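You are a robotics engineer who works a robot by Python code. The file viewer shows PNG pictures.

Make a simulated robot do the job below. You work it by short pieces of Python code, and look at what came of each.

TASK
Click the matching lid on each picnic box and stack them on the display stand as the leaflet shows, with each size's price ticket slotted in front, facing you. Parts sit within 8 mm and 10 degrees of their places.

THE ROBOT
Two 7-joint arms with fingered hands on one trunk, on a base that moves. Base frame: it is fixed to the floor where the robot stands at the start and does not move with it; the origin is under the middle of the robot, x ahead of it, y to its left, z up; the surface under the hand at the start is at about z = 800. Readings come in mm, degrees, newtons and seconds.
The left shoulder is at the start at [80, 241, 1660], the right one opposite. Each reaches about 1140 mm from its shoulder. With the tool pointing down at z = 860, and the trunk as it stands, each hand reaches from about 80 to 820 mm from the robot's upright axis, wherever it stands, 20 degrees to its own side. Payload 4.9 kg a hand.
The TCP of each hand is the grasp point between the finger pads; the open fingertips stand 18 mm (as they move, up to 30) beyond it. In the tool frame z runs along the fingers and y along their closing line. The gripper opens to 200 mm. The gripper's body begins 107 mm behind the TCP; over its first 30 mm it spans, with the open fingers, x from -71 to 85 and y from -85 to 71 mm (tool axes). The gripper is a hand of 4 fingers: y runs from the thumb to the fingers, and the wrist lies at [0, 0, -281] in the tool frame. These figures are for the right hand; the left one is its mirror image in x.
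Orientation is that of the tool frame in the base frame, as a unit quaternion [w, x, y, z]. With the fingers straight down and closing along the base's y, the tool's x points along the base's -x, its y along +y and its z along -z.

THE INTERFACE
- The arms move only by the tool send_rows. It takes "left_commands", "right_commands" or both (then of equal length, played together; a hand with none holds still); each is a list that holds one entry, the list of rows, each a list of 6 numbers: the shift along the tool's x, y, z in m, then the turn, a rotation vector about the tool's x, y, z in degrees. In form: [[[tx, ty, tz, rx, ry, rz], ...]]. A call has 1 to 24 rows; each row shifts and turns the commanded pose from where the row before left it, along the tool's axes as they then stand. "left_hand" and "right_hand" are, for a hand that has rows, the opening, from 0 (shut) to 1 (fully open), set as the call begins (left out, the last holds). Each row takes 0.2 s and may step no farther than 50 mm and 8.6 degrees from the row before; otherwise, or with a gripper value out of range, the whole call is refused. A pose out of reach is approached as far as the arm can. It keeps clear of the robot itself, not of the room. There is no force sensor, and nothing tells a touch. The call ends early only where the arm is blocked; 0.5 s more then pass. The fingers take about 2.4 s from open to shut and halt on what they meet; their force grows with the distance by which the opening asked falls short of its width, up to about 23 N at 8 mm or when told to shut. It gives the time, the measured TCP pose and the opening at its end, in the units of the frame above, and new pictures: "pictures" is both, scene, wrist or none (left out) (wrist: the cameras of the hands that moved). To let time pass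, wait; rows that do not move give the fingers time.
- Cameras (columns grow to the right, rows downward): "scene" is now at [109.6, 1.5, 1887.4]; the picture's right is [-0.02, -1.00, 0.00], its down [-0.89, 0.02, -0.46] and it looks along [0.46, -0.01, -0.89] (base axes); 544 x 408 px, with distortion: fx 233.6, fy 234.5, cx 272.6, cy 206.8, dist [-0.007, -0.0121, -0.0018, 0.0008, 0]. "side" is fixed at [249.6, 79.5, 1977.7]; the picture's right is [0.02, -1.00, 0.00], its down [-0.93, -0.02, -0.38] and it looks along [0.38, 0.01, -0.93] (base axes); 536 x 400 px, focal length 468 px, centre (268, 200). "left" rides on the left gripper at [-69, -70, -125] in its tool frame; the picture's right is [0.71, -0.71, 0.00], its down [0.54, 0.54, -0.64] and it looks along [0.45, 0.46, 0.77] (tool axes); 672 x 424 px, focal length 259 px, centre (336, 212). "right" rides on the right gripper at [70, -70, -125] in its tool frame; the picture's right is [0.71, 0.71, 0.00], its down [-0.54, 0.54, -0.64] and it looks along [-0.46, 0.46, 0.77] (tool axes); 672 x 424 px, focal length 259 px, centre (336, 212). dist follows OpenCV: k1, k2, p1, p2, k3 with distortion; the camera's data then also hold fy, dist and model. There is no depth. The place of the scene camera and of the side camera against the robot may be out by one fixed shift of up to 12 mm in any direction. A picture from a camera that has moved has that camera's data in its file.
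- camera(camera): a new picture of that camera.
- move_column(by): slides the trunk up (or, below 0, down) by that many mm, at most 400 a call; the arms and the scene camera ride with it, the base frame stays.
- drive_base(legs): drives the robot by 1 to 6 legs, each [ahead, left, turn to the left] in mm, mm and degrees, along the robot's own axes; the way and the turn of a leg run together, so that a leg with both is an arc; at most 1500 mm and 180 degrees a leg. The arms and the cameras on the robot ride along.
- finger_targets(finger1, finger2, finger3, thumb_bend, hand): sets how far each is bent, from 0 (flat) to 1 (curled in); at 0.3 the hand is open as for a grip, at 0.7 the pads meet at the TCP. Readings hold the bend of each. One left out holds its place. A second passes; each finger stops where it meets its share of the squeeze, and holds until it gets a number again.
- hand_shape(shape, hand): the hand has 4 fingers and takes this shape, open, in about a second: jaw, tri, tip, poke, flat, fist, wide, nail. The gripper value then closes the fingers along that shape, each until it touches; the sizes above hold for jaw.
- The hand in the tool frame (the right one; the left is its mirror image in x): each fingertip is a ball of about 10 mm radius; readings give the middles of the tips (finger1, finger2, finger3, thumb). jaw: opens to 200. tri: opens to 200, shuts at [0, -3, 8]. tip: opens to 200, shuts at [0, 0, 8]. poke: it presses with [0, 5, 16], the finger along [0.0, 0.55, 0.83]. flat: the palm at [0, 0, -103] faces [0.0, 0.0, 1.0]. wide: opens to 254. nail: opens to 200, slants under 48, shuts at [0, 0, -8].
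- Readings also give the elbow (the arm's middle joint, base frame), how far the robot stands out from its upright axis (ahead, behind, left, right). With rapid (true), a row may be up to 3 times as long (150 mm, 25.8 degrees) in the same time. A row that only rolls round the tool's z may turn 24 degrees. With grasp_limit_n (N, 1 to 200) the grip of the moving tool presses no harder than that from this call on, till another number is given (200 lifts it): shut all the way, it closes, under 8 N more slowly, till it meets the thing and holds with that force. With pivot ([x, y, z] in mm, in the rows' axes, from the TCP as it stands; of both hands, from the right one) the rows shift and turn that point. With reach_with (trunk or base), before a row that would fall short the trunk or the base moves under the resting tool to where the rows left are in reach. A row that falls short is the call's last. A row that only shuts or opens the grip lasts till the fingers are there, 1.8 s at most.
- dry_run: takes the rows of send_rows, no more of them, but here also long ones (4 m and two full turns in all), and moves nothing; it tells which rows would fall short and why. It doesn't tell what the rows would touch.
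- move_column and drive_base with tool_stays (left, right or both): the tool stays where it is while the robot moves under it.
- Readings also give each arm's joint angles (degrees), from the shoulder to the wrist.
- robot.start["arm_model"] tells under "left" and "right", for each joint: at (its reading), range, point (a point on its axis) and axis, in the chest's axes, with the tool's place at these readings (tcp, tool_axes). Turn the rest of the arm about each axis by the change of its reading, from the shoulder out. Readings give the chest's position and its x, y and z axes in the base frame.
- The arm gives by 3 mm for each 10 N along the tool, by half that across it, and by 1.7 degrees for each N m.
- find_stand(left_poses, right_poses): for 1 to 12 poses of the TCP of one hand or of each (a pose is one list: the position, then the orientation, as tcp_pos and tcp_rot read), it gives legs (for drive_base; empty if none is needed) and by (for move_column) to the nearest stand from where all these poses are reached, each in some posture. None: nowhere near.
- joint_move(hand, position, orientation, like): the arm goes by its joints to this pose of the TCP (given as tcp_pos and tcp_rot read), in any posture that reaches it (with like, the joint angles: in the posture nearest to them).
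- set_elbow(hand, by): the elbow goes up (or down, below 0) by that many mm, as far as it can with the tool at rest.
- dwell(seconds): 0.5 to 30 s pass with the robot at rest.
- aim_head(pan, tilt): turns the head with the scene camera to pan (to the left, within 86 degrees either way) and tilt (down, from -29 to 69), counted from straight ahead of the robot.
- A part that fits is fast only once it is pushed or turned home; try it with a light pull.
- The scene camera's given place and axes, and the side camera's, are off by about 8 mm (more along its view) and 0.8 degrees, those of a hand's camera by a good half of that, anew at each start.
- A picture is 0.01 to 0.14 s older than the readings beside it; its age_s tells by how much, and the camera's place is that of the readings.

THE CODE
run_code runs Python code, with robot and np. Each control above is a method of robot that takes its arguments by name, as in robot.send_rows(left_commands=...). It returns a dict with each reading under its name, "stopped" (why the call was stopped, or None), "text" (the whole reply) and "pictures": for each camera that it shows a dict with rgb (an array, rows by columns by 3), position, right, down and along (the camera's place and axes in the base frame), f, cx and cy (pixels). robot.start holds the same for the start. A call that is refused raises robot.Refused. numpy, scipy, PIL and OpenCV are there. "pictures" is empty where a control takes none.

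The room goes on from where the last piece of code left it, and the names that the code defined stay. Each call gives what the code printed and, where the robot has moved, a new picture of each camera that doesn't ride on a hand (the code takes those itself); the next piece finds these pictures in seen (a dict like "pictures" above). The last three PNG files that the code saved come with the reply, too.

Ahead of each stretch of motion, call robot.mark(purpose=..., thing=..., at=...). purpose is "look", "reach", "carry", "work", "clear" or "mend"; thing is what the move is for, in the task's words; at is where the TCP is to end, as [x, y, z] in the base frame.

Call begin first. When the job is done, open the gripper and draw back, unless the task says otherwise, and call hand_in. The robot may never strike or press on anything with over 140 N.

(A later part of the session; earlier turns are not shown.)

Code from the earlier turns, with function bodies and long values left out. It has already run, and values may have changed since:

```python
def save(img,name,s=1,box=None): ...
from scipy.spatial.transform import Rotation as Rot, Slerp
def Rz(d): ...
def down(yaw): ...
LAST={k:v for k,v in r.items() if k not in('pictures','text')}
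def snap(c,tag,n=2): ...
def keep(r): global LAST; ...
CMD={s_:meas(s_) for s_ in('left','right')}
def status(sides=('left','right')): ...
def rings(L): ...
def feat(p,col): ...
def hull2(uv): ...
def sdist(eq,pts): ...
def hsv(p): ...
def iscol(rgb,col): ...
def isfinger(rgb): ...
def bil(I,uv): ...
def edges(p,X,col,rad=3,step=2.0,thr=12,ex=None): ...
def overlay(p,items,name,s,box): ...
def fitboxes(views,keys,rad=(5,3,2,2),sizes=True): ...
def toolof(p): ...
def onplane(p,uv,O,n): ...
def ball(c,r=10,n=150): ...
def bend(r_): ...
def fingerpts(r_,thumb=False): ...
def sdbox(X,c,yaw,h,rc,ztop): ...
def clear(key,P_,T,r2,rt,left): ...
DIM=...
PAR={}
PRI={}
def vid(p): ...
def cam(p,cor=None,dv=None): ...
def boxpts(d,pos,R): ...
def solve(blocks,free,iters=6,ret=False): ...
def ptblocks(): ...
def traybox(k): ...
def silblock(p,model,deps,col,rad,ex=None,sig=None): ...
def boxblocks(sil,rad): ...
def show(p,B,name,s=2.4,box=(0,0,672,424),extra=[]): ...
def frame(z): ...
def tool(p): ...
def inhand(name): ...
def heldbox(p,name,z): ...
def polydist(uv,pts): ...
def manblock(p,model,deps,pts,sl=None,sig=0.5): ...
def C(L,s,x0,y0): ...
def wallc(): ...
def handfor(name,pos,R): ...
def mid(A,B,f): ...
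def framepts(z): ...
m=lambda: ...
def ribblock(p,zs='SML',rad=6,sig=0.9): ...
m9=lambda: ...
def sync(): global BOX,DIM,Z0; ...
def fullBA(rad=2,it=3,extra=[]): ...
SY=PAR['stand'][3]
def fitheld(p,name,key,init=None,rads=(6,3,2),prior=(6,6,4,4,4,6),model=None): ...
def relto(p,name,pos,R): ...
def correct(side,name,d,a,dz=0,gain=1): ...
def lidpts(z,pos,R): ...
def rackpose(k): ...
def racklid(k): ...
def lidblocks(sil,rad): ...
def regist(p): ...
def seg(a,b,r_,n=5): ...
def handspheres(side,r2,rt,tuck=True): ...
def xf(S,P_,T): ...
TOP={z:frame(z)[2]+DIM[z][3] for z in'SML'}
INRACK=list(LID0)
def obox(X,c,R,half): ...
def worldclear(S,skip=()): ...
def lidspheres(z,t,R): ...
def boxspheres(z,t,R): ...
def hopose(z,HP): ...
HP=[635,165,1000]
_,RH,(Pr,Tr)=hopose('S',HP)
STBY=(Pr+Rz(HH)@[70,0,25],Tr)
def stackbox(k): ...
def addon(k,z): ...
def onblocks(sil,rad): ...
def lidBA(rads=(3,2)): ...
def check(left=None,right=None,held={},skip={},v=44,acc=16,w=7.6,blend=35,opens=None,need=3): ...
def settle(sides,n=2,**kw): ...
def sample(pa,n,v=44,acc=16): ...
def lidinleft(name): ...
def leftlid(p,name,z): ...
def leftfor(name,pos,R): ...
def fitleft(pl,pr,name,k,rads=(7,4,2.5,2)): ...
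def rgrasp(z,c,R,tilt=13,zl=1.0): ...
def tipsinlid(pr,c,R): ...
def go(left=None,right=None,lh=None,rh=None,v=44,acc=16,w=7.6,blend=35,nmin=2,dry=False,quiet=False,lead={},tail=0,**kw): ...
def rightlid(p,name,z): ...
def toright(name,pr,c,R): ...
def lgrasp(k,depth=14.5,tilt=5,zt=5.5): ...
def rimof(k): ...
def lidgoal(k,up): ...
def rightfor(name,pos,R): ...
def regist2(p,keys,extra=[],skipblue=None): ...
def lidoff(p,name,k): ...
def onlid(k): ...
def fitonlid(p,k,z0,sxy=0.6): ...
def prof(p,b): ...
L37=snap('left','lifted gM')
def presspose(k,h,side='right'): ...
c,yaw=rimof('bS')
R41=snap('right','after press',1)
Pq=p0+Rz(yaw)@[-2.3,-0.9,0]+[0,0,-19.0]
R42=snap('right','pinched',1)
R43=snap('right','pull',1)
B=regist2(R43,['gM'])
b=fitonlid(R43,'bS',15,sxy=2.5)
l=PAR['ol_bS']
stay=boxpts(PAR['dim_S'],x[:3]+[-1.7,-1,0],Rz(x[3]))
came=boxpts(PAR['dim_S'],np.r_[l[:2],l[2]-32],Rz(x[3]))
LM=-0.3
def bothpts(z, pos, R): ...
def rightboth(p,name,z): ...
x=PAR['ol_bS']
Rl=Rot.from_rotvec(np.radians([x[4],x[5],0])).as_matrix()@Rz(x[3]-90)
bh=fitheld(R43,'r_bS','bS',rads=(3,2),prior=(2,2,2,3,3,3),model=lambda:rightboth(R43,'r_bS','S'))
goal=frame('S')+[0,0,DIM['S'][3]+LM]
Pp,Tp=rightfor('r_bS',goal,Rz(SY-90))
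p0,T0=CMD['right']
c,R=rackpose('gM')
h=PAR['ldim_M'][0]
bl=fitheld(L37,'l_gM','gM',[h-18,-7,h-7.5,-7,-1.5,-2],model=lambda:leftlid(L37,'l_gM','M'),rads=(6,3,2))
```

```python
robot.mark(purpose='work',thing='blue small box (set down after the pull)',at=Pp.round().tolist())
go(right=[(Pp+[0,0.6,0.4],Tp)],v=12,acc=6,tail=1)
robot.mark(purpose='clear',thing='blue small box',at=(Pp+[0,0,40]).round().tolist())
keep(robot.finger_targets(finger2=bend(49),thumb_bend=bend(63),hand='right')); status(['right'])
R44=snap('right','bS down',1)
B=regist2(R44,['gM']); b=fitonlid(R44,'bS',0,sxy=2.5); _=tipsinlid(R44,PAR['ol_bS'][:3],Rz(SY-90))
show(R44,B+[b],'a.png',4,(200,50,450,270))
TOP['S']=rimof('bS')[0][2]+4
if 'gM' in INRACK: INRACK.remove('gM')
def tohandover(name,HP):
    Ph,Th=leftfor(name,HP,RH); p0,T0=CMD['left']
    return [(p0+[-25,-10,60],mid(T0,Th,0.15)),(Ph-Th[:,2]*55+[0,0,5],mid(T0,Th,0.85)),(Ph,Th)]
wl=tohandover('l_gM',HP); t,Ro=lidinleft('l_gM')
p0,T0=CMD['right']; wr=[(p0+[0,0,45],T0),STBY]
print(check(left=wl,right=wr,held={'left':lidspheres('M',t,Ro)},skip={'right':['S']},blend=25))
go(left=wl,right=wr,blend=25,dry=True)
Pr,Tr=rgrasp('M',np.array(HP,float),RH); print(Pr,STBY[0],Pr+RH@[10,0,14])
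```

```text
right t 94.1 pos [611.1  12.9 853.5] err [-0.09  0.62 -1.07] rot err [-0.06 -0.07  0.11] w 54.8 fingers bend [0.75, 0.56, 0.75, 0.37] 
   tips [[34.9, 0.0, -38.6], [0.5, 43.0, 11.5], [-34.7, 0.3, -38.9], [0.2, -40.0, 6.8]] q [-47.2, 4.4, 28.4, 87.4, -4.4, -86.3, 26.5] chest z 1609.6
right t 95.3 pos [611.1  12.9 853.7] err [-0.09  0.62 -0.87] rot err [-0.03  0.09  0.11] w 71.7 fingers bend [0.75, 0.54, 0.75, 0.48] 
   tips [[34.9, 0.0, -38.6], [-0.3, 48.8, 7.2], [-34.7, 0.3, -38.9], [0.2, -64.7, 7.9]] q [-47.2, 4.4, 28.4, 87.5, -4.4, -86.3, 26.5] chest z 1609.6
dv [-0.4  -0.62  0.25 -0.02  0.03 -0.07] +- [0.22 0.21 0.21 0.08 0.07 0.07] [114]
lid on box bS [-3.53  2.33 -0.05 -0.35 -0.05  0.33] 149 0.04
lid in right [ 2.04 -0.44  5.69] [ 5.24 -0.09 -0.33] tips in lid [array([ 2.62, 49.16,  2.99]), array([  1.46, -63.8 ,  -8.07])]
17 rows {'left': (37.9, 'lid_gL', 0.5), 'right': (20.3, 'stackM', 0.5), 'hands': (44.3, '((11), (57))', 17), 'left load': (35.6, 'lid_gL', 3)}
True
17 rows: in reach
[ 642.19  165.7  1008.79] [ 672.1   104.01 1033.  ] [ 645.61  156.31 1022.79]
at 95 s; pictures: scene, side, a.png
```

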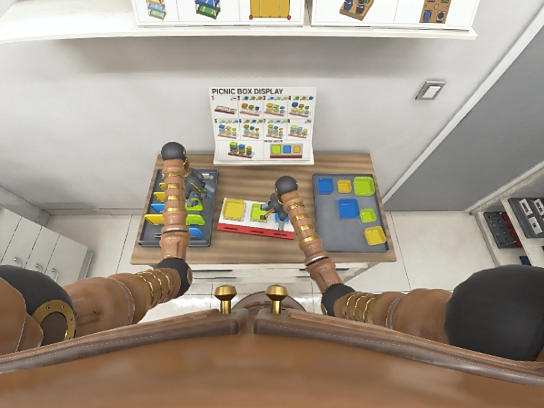

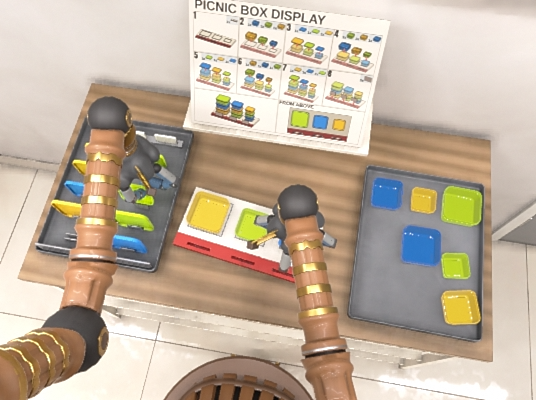

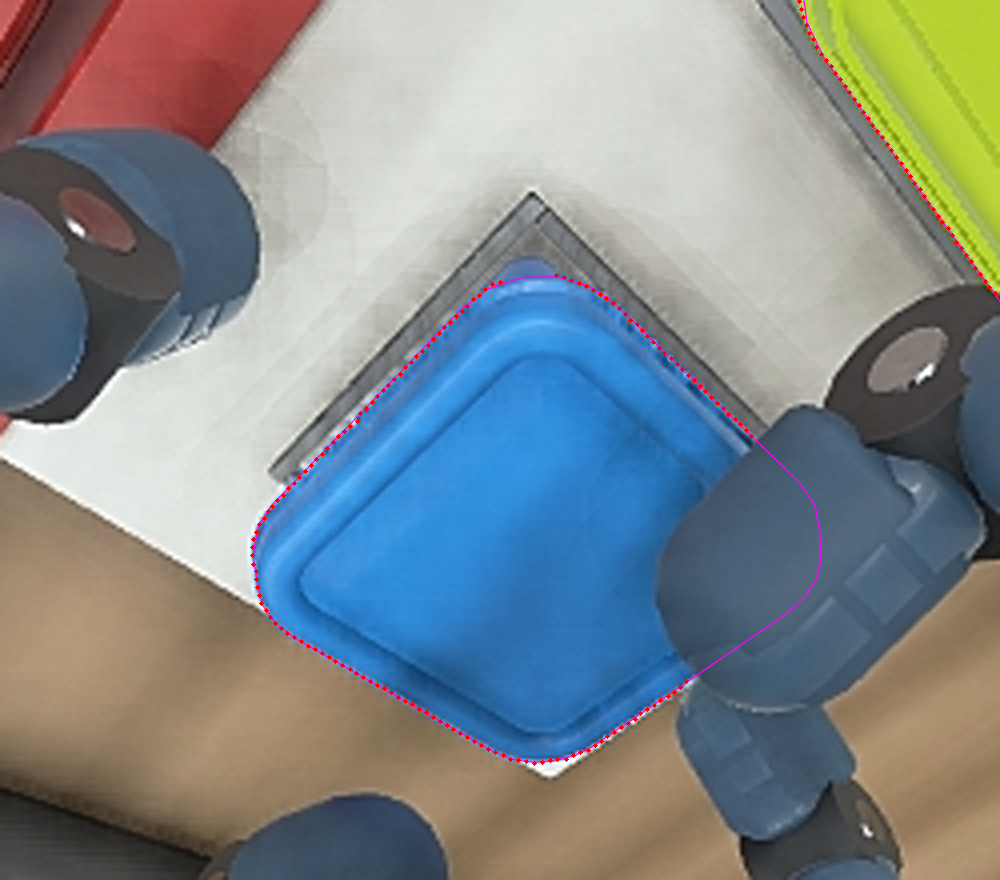

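```python
PAR['on_bS'][:2]=PAR['ol_bS'][:2]; PAR['on_bS'][3]=PAR['ol_bS'][3]; PRI['on_bS']=(PAR['on_bS'].copy(),np.array([2,2,.3,2.]))
LIDDED=['bS']
robot.mark(purpose='carry',thing='green middle lid',at=wl[-1][0].round().tolist())
go(left=wl,right=wr,blend=25,tail=1)
L45=snap('left','ho gM',1); R45=snap('right','ho gM',1)
B,c,R=fitleft(L45,R45,'l_gM','gM')
print(c,np.degrees(Rot.from_matrix(R@RH.T).as_rotvec()),'right tool-cmd',tool(R45)[0]-CMD['right'][0])
Pr,Tr=rgrasp('M',c,R,zl=0.5); wr=[(Pr+R@[10,0,14],Tr),(Pr,Tr)]
print(Pr,check(right=wr,blend=12,acc=12),check(right=wr,blend=12,acc=12,opens={'left':[6,11],'right':[42,56]}))
show(L45,B,'a.png',4,(200,60,480,300)); show(R45,B,'b.png',4,(260,0,560,200))
```

```text
left t 99.5 pos [ 601.3  186.8 1008.5] err [-0.2  -0.78  2.47] rot err [-0.   -0.23 -0.12] w 40.9 fingers bend [0.75, 0.71, 0.75, 0.68] 
   tips [[-34.7, -0.3, -37.7], [0.2, 7.3, 6.9], [34.2, -0.2, -39.1], [-0.4, -10.0, 3.7]] q [13.5, -13.9, 3.4, 86.1, 96.9, -77.3, -108.3] chest z 1610.9
right t 99.5 pos [ 673.   104.4 1033.5] err [0.9  0.39 0.5 ] rot err [-0.07 -0.09 -0.21] w 72.0 fingers bend [0.75, 0.54, 0.75, 0.48] 
   tips [[34.9, 0.0, -38.6], [-0.3, 48.8, 7.2], [-34.7, 0.3, -38.9], [0.2, -64.7, 7.9]] q [-46.7, 21.4, 25.5, 91.5, -9.8, -110.5, -10.3] chest z 1610.9
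l_gM [23.32 -7.23 33.71  4.7  -1.16  0.65] +- [0.55 0.57 0.72 0.19 0.23 0.21] [(134, np.float64(0.23)), (133, np.float64(0.06))] [-0.44  0.13  0.19  0.   -0.01  0.  ] [ 0.44 -0.13 -0.2  -0.01 -0.02 -0.02]
[ 637.64  164.97 1003.42] [2.81 0.86 0.16] right tool-cmd [ 2.37 -0.23  0.65]
6 rows {'right': (102.6, 'leaflet', 0.5), 'hands': (12.5, '((10), (52))', 6)}
6 rows {'right': (106.8, 'leaflet', 0.5), 'hands': (12.8, '((10), (52))', 6)}
[ 644.96  165.29 1011.63] True True
at 100 s; pictures: scene, side, a.png, b.png
```

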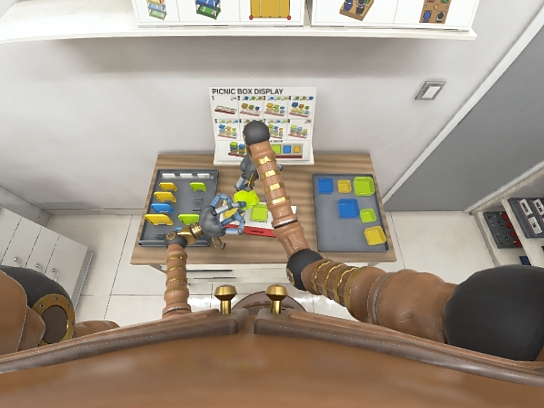

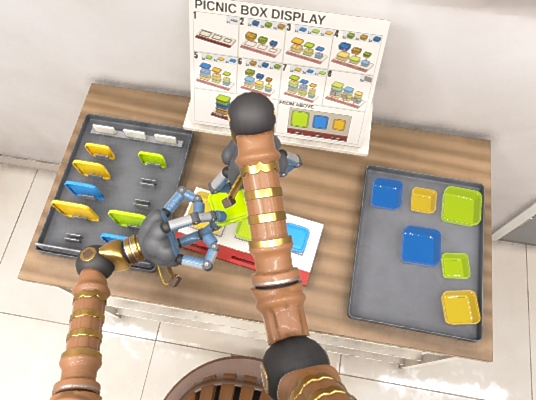

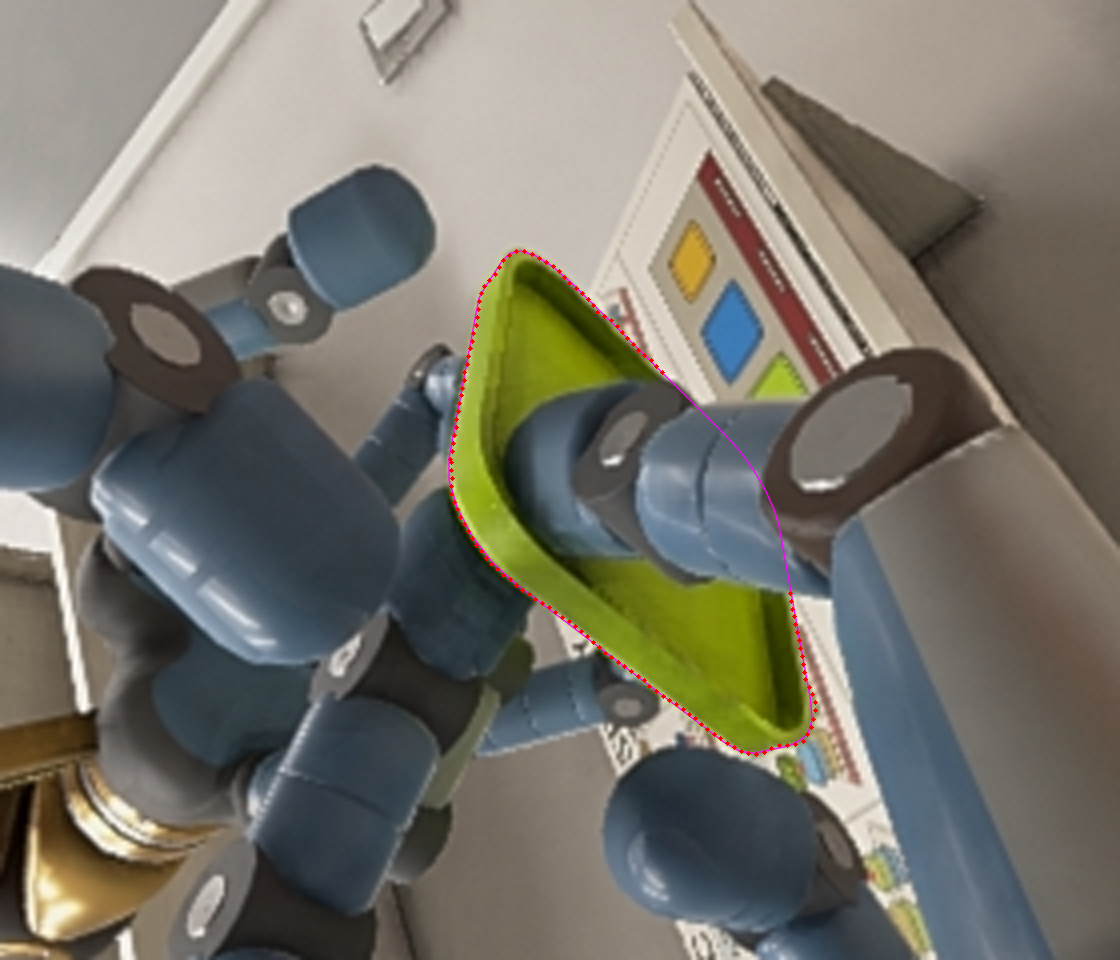

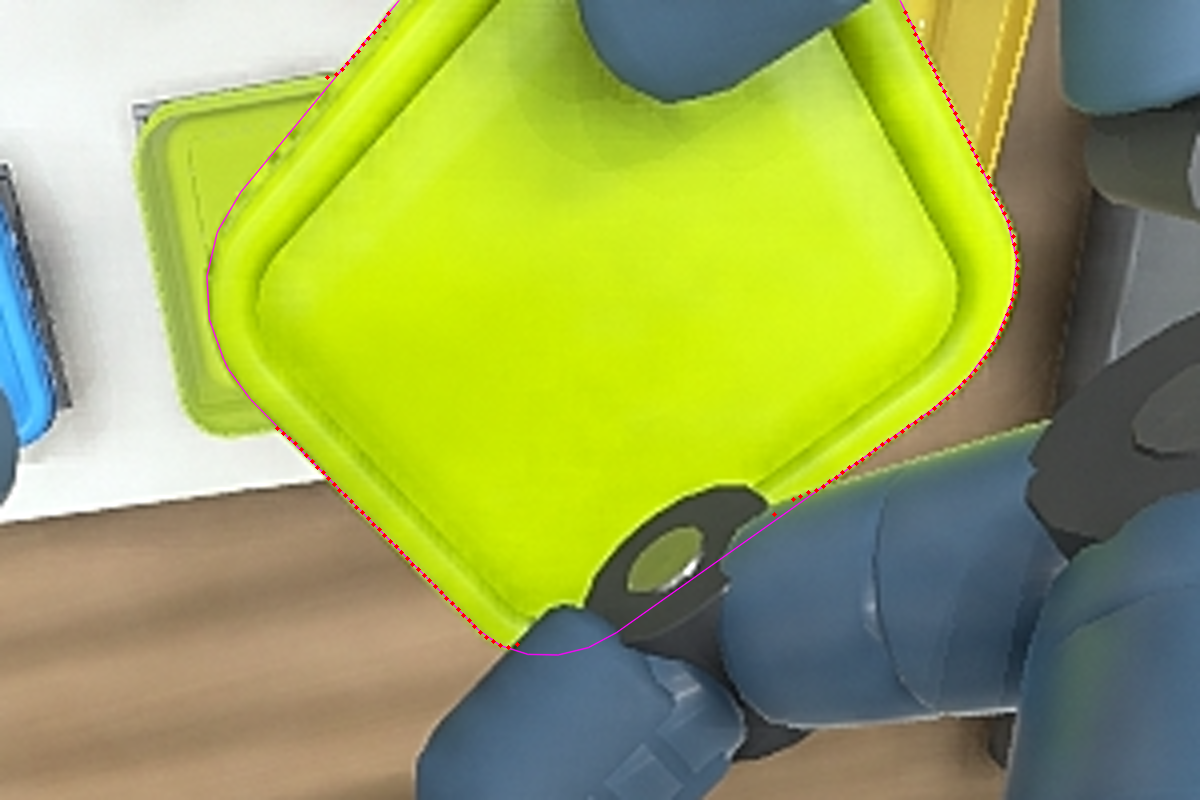

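```python
Pr=Pr+[-0.7,0,0.8]; wr=[(Pr+R@[10,0,14],Tr),(Pr,Tr)]
robot.mark(purpose='reach',thing='green middle lid',at=Pr.round().tolist())
go(right=wr,blend=12,acc=12,tail=1)
L46=snap('left','ho2 gM',1); R46=snap('right','ho2 gM',1)
B,c,R=fitleft(L46,R46,'l_gM','gM',rads=(4,2.5,2)); ex=tipsinlid(R46,c,R)
show(L46,B,'a.png',4,(200,60,480,300),ex); show(R46,B,'b.png',4,(180,50,480,300),ex)
```

```text
right t 101.3 pos [ 644.9  166.9 1011.6] err [ 0.64  1.61 -0.83] rot err [-0.18 -0.01  0.24] w 72.0 fingers bend [0.75, 0.54, 0.75, 0.48] 
   tips [[34.9, 0.0, -38.6], [-0.3, 48.8, 7.2], [-34.7, 0.3, -38.9], [0.2, -64.7, 7.9]] q [-49.5, 20.4, 30.3, 89.2, 5.8, -109.0, -7.3] chest z 1610.9
l_gM [22.91 -7.32 32.94  4.52 -1.25  0.74] +- [0.56 0.61 0.76 0.2  0.24 0.23] [(118, np.float64(0.23)), (129, np.float64(0.2))] [-0.35  0.28 -0.05  0.   -0.01 -0.01] [ 0.34 -0.27  0.05 -0.02 -0.01  0.  ]
lid in right [-0.35 -8.8   9.48] [ -0.01 -12.89   0.24] tips in lid [array([ 0.22, 57.61,  2.25]), array([  0.06, -55.9 ,   1.65])]
at 101 s; pictures: scene, side, a.png, b.png
```

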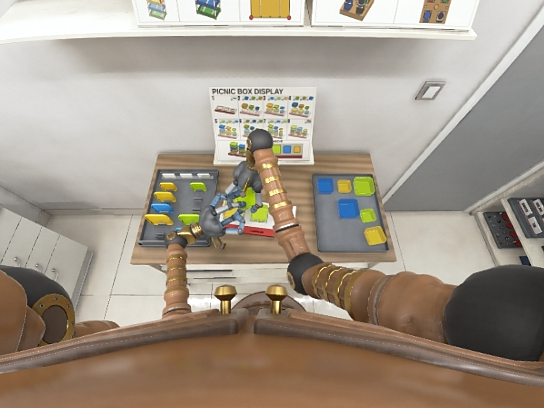

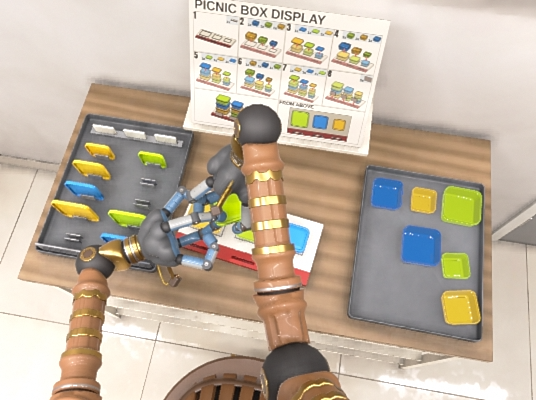

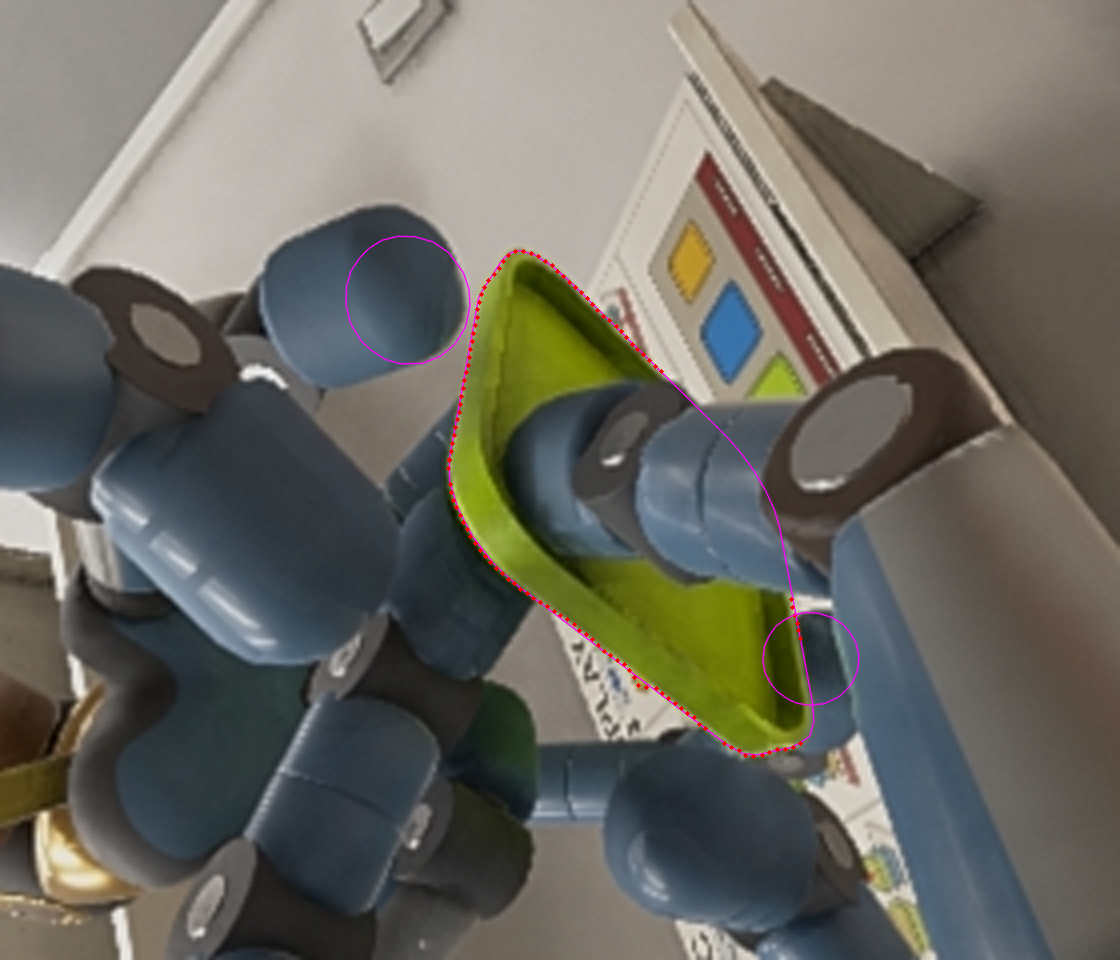

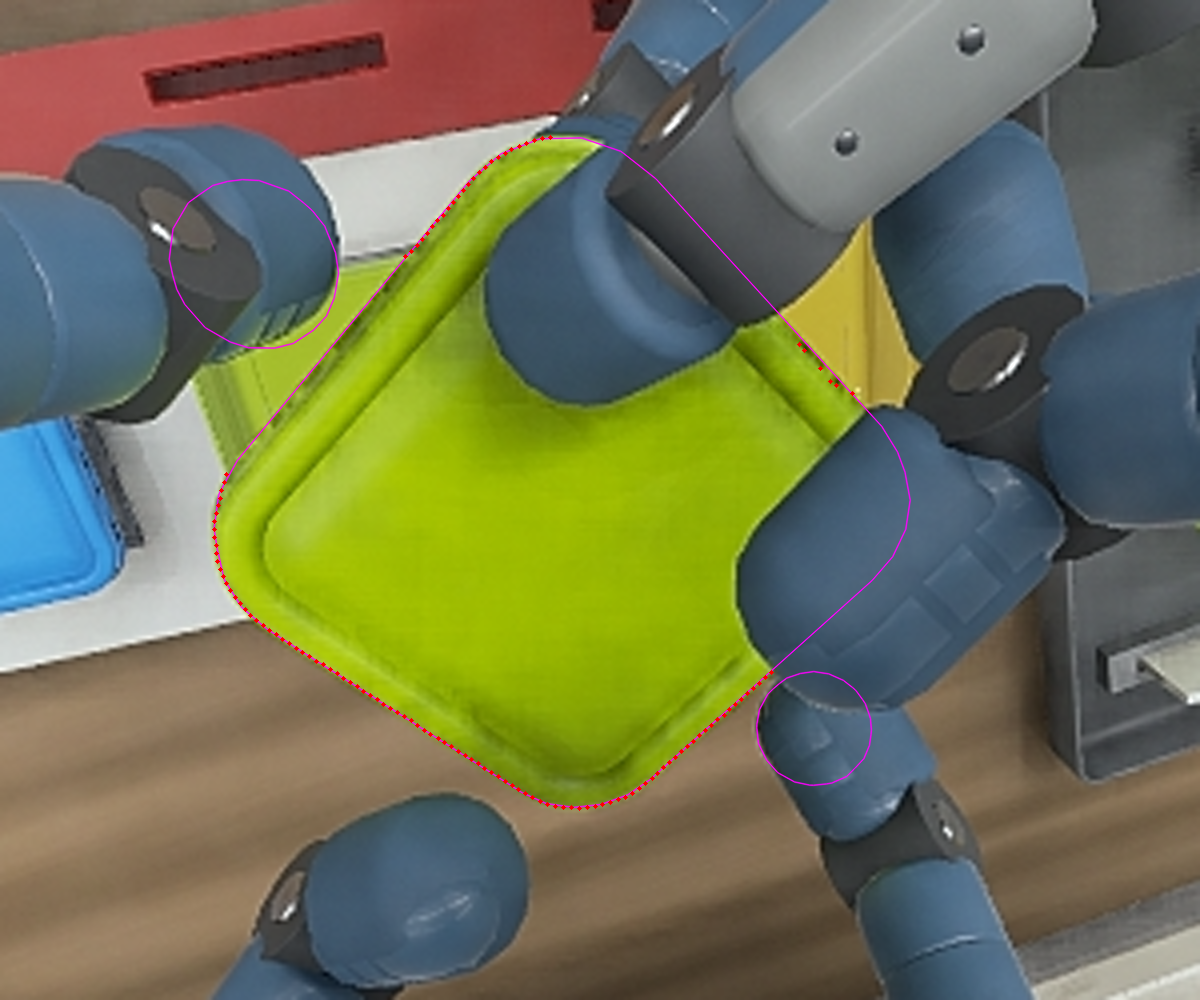

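```python
keep(robot.finger_targets(finger2=bend(34),thumb_bend=bend(56),hand='right')); status(['right'])
L47=snap('left','ho3 gM',1); R47=snap('right','ho3 gM',1)
B,c,R=fitleft(L47,R47,'l_gM','gM',rads=(6,3,2)); ex=tipsinlid(R47,c,R)
show(L47,B,'a.png',4,(200,60,480,300),ex); show(R47,B,'b.png',4,(180,50,480,300),ex)
f2,th=[np.array(LAST['right_fingertips'][i]) for i in(1,3)]; print('width',f2[1]-th[1])
```

```text
right t 102.4 pos [ 644.8  166.8 1011.7] err [ 0.54  1.51 -0.73] rot err [-0.26 -0.09  0.13] w 67.0 fingers bend [0.75, 0.56, 0.75, 0.51] 
   tips [[34.9, 0.0, -38.6], [-0.3, 42.8, 11.6], [-34.7, 0.3, -38.9], [0.2, -57.9, 8.0]] q [-49.5, 20.3, 30.3, 89.3, 5.8, -109.0, -7.3] chest z 1610.9
l_gM [23.1  -7.9  32.82  4.82 -0.74 -0.42] +- [0.58 0.59 0.7  0.21 0.24 0.22] [(115, np.float64(0.26)), (132, np.float64(0.03))] [-0.45  0.42 -0.01 -0.    0.   -0.  ] [ 0.45 -0.34 -0.   -0.02 -0.03  0.  ]
lid in right [ 0.37 -8.64  9.99] [  1.3  -12.59  -0.1 ] tips in lid [array([ 0.52, 51.47, -0.57]), array([  0.39, -49.29,   0.8 ])]
width 100.69999999999999
at 102 s; pictures: scene, side, a.png, b.png
```

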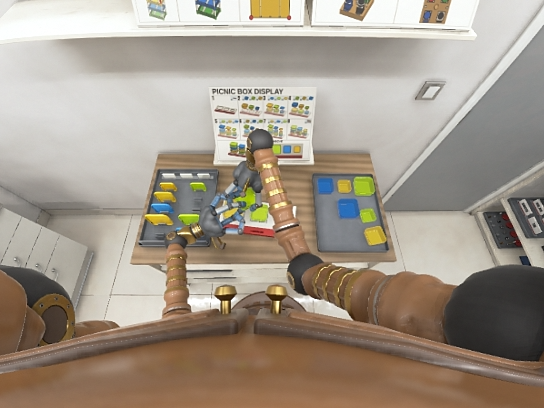

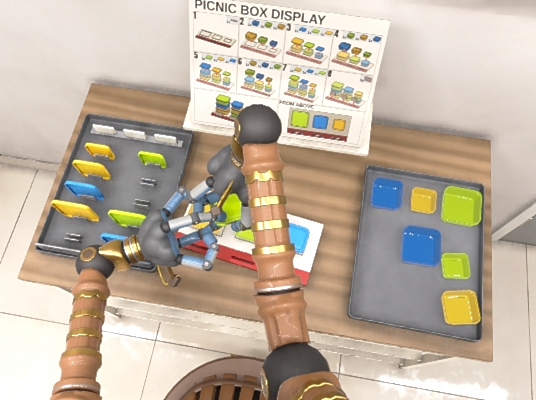

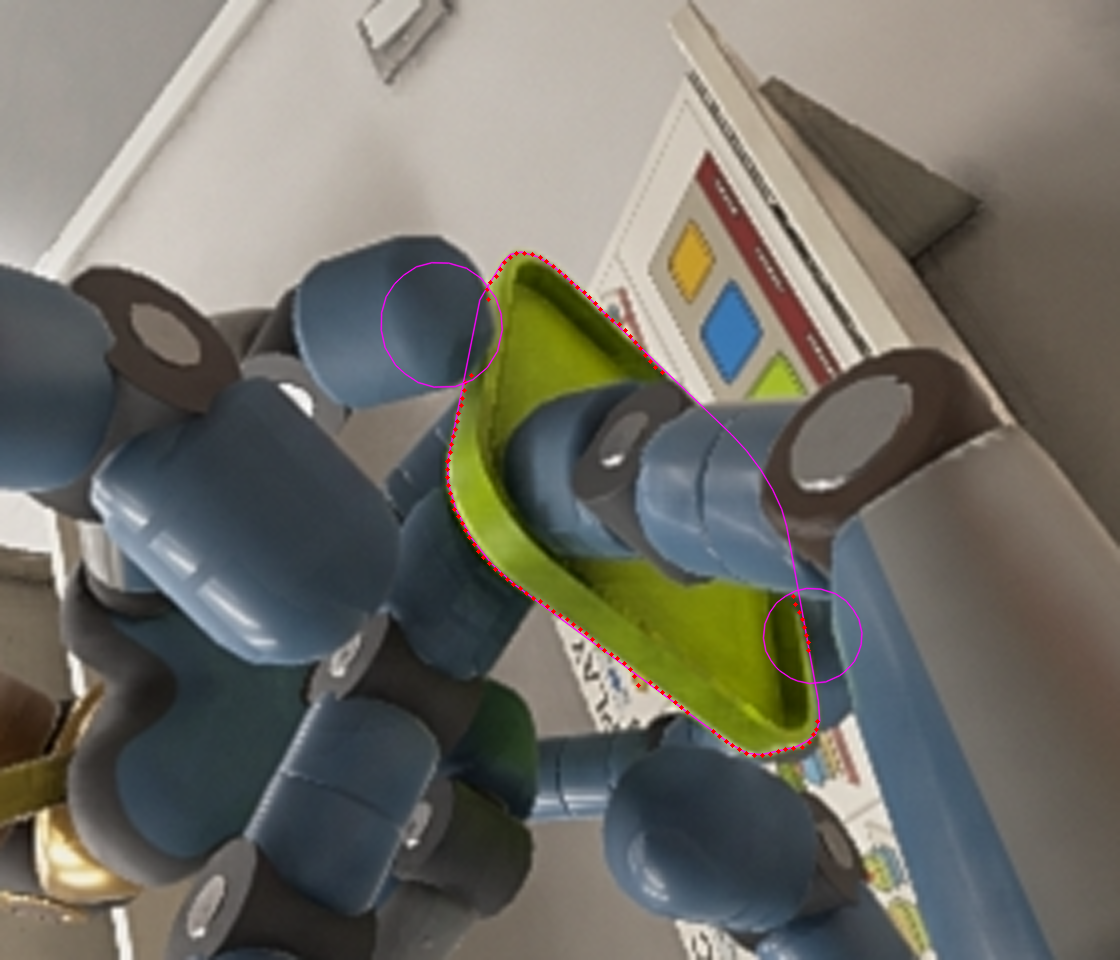

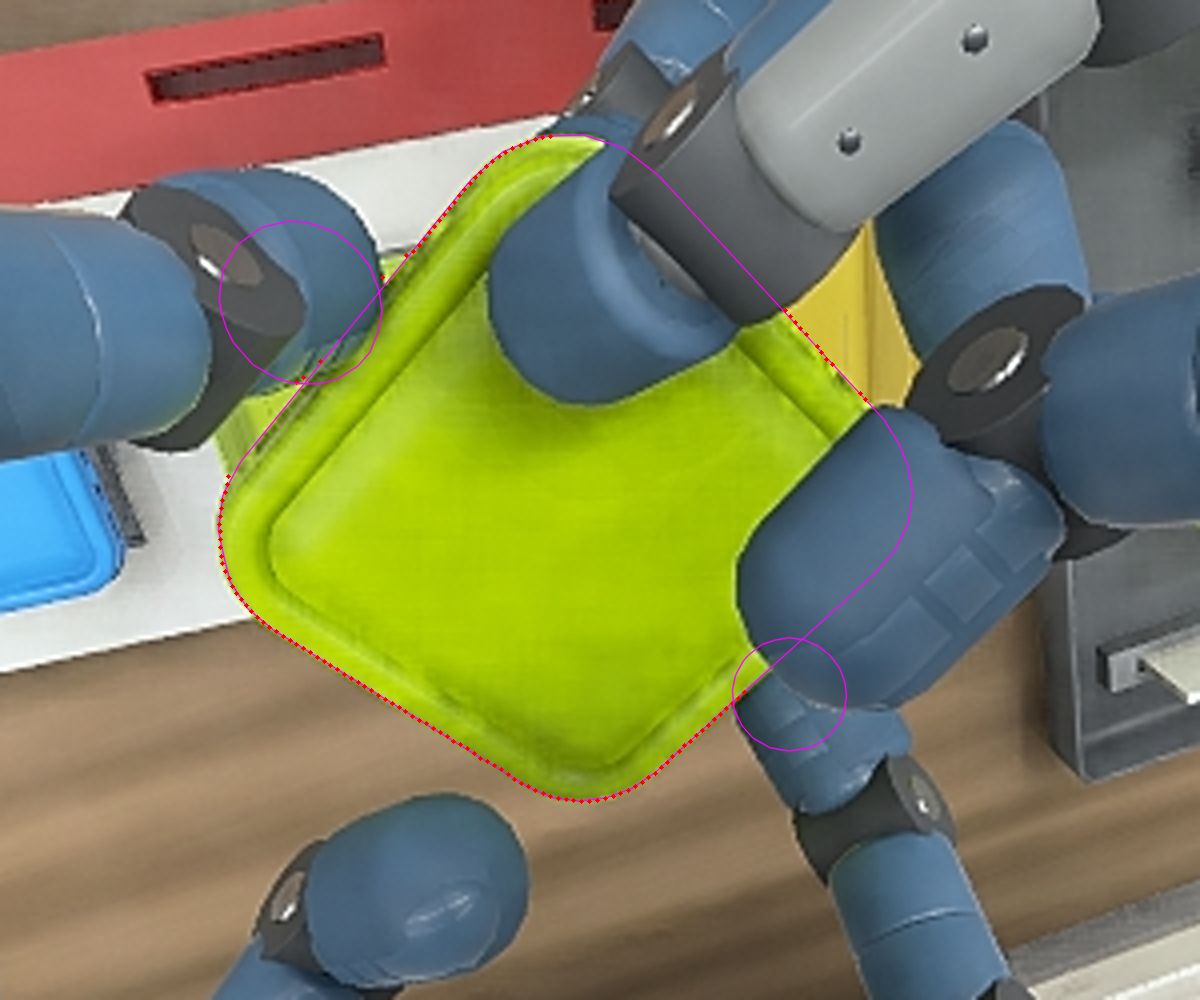

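```python
def letgo_left(k,thing):
    robot.mark(purpose='clear',thing=thing,at=(CMD['left'][0]-40*CMD['left'][1][:,2]).round().tolist())
    keep(robot.finger_targets(finger2=0.665,thumb_bend=0.638,hand='left')); status(['left','right'])
    pl=snap('left','rel '+k,1); pr=snap('right','rel '+k,1)
    B,c,R=fitleft(pl,pr,'l_'+k,k,rads=(6,3,2)); ex=tipsinlid(pr,c,R); toright('r_'+k,pr,c,R); print('r_'+k,PAR['r_'+k])
    O,T=tool(pl); print('left tips in lid',[R.T@(O+T@np.array(LAST['left_fingertips'][i])-c) for i in(1,3)])
    show(pl,B,'a.png',4,(200,60,480,300),ex); show(pr,B,'b.png',4,(180,50,480,300),ex); return pl,pr
L48,R48=letgo_left('gM','green middle lid')
def planlid(k,nxt,skipr=[]):
    Pp,Tp=rightfor('r_'+k,*lidgoal(k,12.5)); pl,Tl=CMD['left']; pr_,Tr=CMD['right']
    leadL=[(pl-5*Tl[:,1],Tl)]
    Pg,Tg=lgrasp(nxt) if isinstance(nxt,str) else nxt
    wl=[(pl-5*Tl[:,1]-55*Tl[:,2],Tl),(Pg+[-20,-15,85],mid(Tl,Tg,0.9)),(Pg+[0,0,36],Tg)]
    return Pp,Tp,leadL,wl
Pp,Tp,leadL,wl=planlid('gM','yL'); pr_,Tr=CMD['right']
wr=[(pr_+[8,-35,-10],mid(Tr,Tp,0.25)),(Pp+[0,0,40],Tp),(Pp,Tp)]
def checklead(k,wl,wr,leadL,**kw):
    t,Ro=inhand('r_'+k); sv=CMD['left']; CMD['left']=leadL[0]
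    try: ok=check(left=wl,right=wr,held={'right':lidspheres(k[1],t,Ro)},blend=25,**kw)
    finally: CMD['left']=sv
    return go(left=wl,right=wr,lead={'left':leadL},blend=25,dry=True) and ok
ok=checklead('gM',wl,wr,leadL); print(ok,Pp)
```

```text
left t 103.4 pos [ 601.3  186.8 1008.4] err [-0.2  -0.78  2.37] rot err [-0.   -0.23 -0.12] w 46.3 fingers bend [0.75, 0.66, 0.75, 0.63] 
   tips [[-34.7, -0.3, -37.7], [1.0, 19.7, 7.8], [34.2, -0.2, -39.1], [-0.2, -23.9, 6.4]] q [13.5, -13.9, 3.4, 86.1, 96.9, -77.3, -108.3] chest z 1610.9
right t 103.4 pos [ 644.8  166.8 1011.7] err [ 0.54  1.51 -0.73] rot err [-0.25 -0.12  0.29] w 66.5 fingers bend [0.75, 0.56, 0.75, 0.51] 
   tips [[34.9, 0.0, -38.6], [0.4, 43.6, 10.6], [-34.7, 0.3, -38.9], [0.1, -57.0, 8.5]] q [-49.5, 20.4, 30.3, 89.2, 5.8, -109.0, -7.3] chest z 1610.9
l_gM [23.94 -7.75 32.56  4.65 -0.44 -0.38] +- [0.59 0.59 0.74 0.22 0.25 0.2 ] [(101, np.float64(0.22)), (123, np.float64(0.22))] [-0.33  0.36 -0.15 -0.    0.02 -0.  ] [ 0.33 -0.34  0.15 -0.02 -0.03  0.  ]
lid in right [ 0.25 -7.63 10.58] [  1.31 -12.74  -0.39] tips in lid [array([ 0.33, 51.21,  1.14]), array([  0.16, -49.41,   0.91])]
r_gM [  0.25  -7.63  10.58   1.31 -12.74  -0.39]
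left tips in lid [array([-26.72, -23.31,  25.21]), array([-24.57, -24.22, -18.37])]
18 rows {'left': (14.4, 'lid_yL', 18), 'right': (6.2, 'stackM', 18), 'hands': (13.3, '((8), (52))', 0.5), 'right load': (6.7, 'stackM', 18)}
19 rows: in reach
True [650.42 113.5  875.86]
at 103 s; pictures: scene, side, a.png, b.png
```

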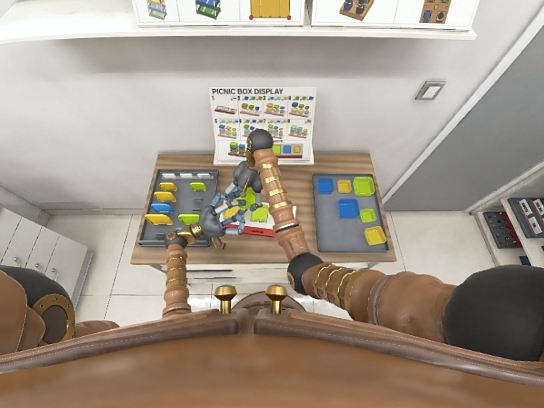

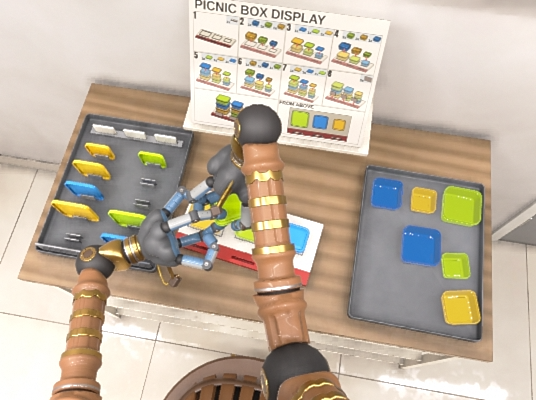

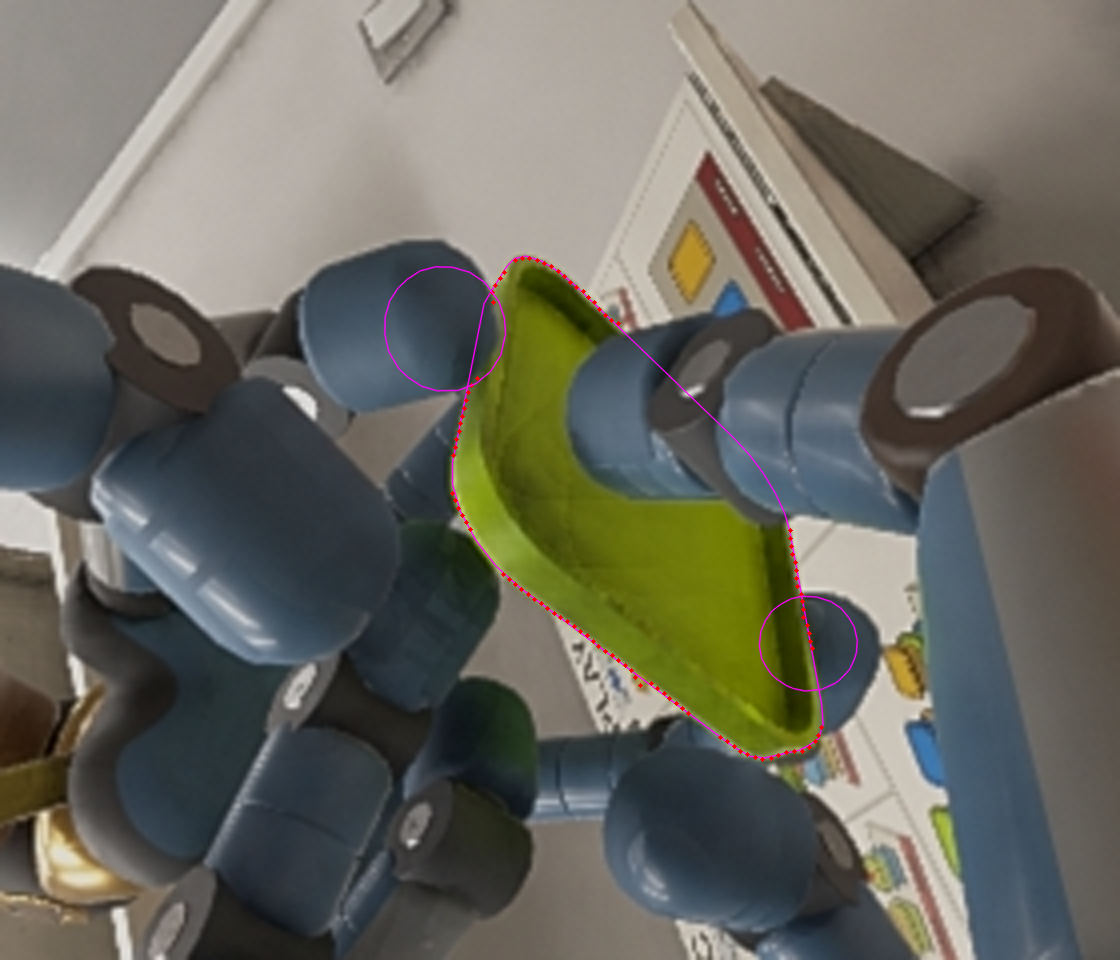

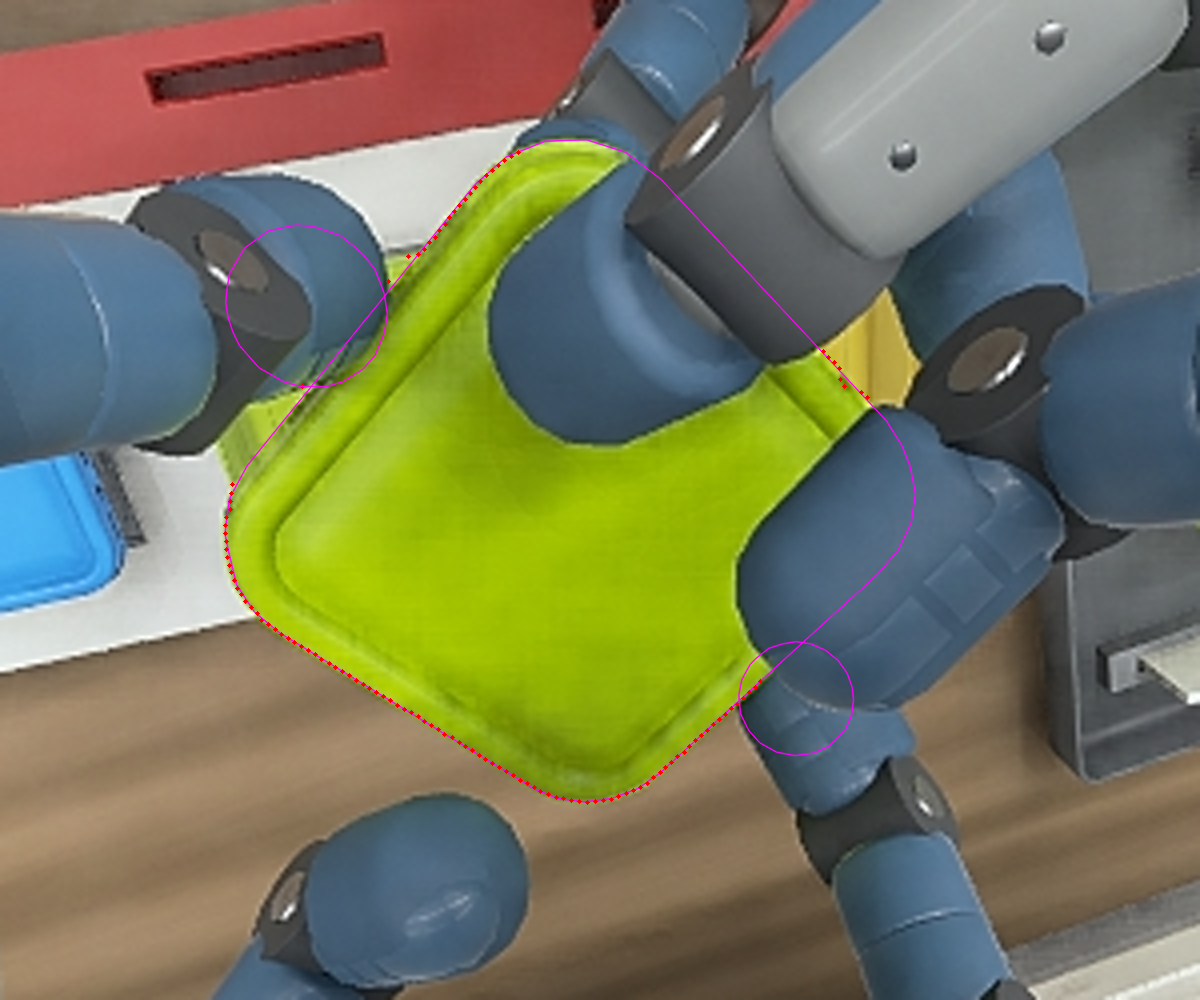

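```python
robot.mark(purpose='carry',thing='green middle lid',at=(Pp-[0,0,13]).round().tolist())
go(left=wl,right=wr,lead={'left':leadL},blend=25,tail=2)
R49=snap('right','preplace lid gM',1); L49=snap('left','pre yL',1)
B=regist2(R49,['yL'])
bh=fitheld(R49,'r_gM','gM',rads=(3,2,1.5),prior=(1,1,1,1.5,1.5,1),model=lambda:rightlid(R49,'r_gM','M'))
d,a=lidoff(R49,'r_gM','gM')
show(R49,B+[bh],'a.png',3,(160,0,660,300),[('line',framepts('M')),('hull',stackbox('gM'))])
save(R49['rgb'],'b.png',6,(220,60,440,280))
```

```text
left t 107.8 pos [679.4 540.9 934.7] err [ 1.72 -1.45  2.64] rot err [-0.14 -0.27 -0.41] w 46.3 fingers bend [0.75, 0.66, 0.75, 0.63] 
   tips [[-34.7, -0.3, -37.7], [0.0, 20.2, 8.3], [34.2, -0.2, -39.1], [-0.2, -23.9, 6.4]] q [10.8, 10.1, 16.1, 91.4, -5.0, -105.2, -28.2] chest z 1609.4
right t 107.8 pos [651.3 115.2 874.4] err [ 0.88  1.7  -1.46] rot err [-0.09 -0.2  -0.14] w 66.5 fingers bend [0.75, 0.56, 0.75, 0.51] 
   tips [[34.9, 0.0, -38.6], [0.4, 43.6, 10.6], [-34.7, 0.3, -38.9], [0.1, -57.0, 8.5]] q [-54.5, 12.1, 37.5, 82.0, 3.5, -84.7, 25.0] chest z 1609.4
dv [ 0.6  -0.55  0.92 -0.02 -0.06 -0.04] +- [0.34 0.25 0.41 0.07 0.07 0.07] [14, 164]
r_gM [ -0.09  -9.19  11.29  -0.06 -12.62  -1.32] +- [0.09 0.09 0.37 0.34 0.81 0.17] n 189 med res 0.3
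lid - rim [-0.17 -0.23 11.86] [-0.43 -1.78  0.49] tool-cmd [ 1.26 -0.55  0.21]
at 108 s; pictures: scene, side, a.png, b.png
```

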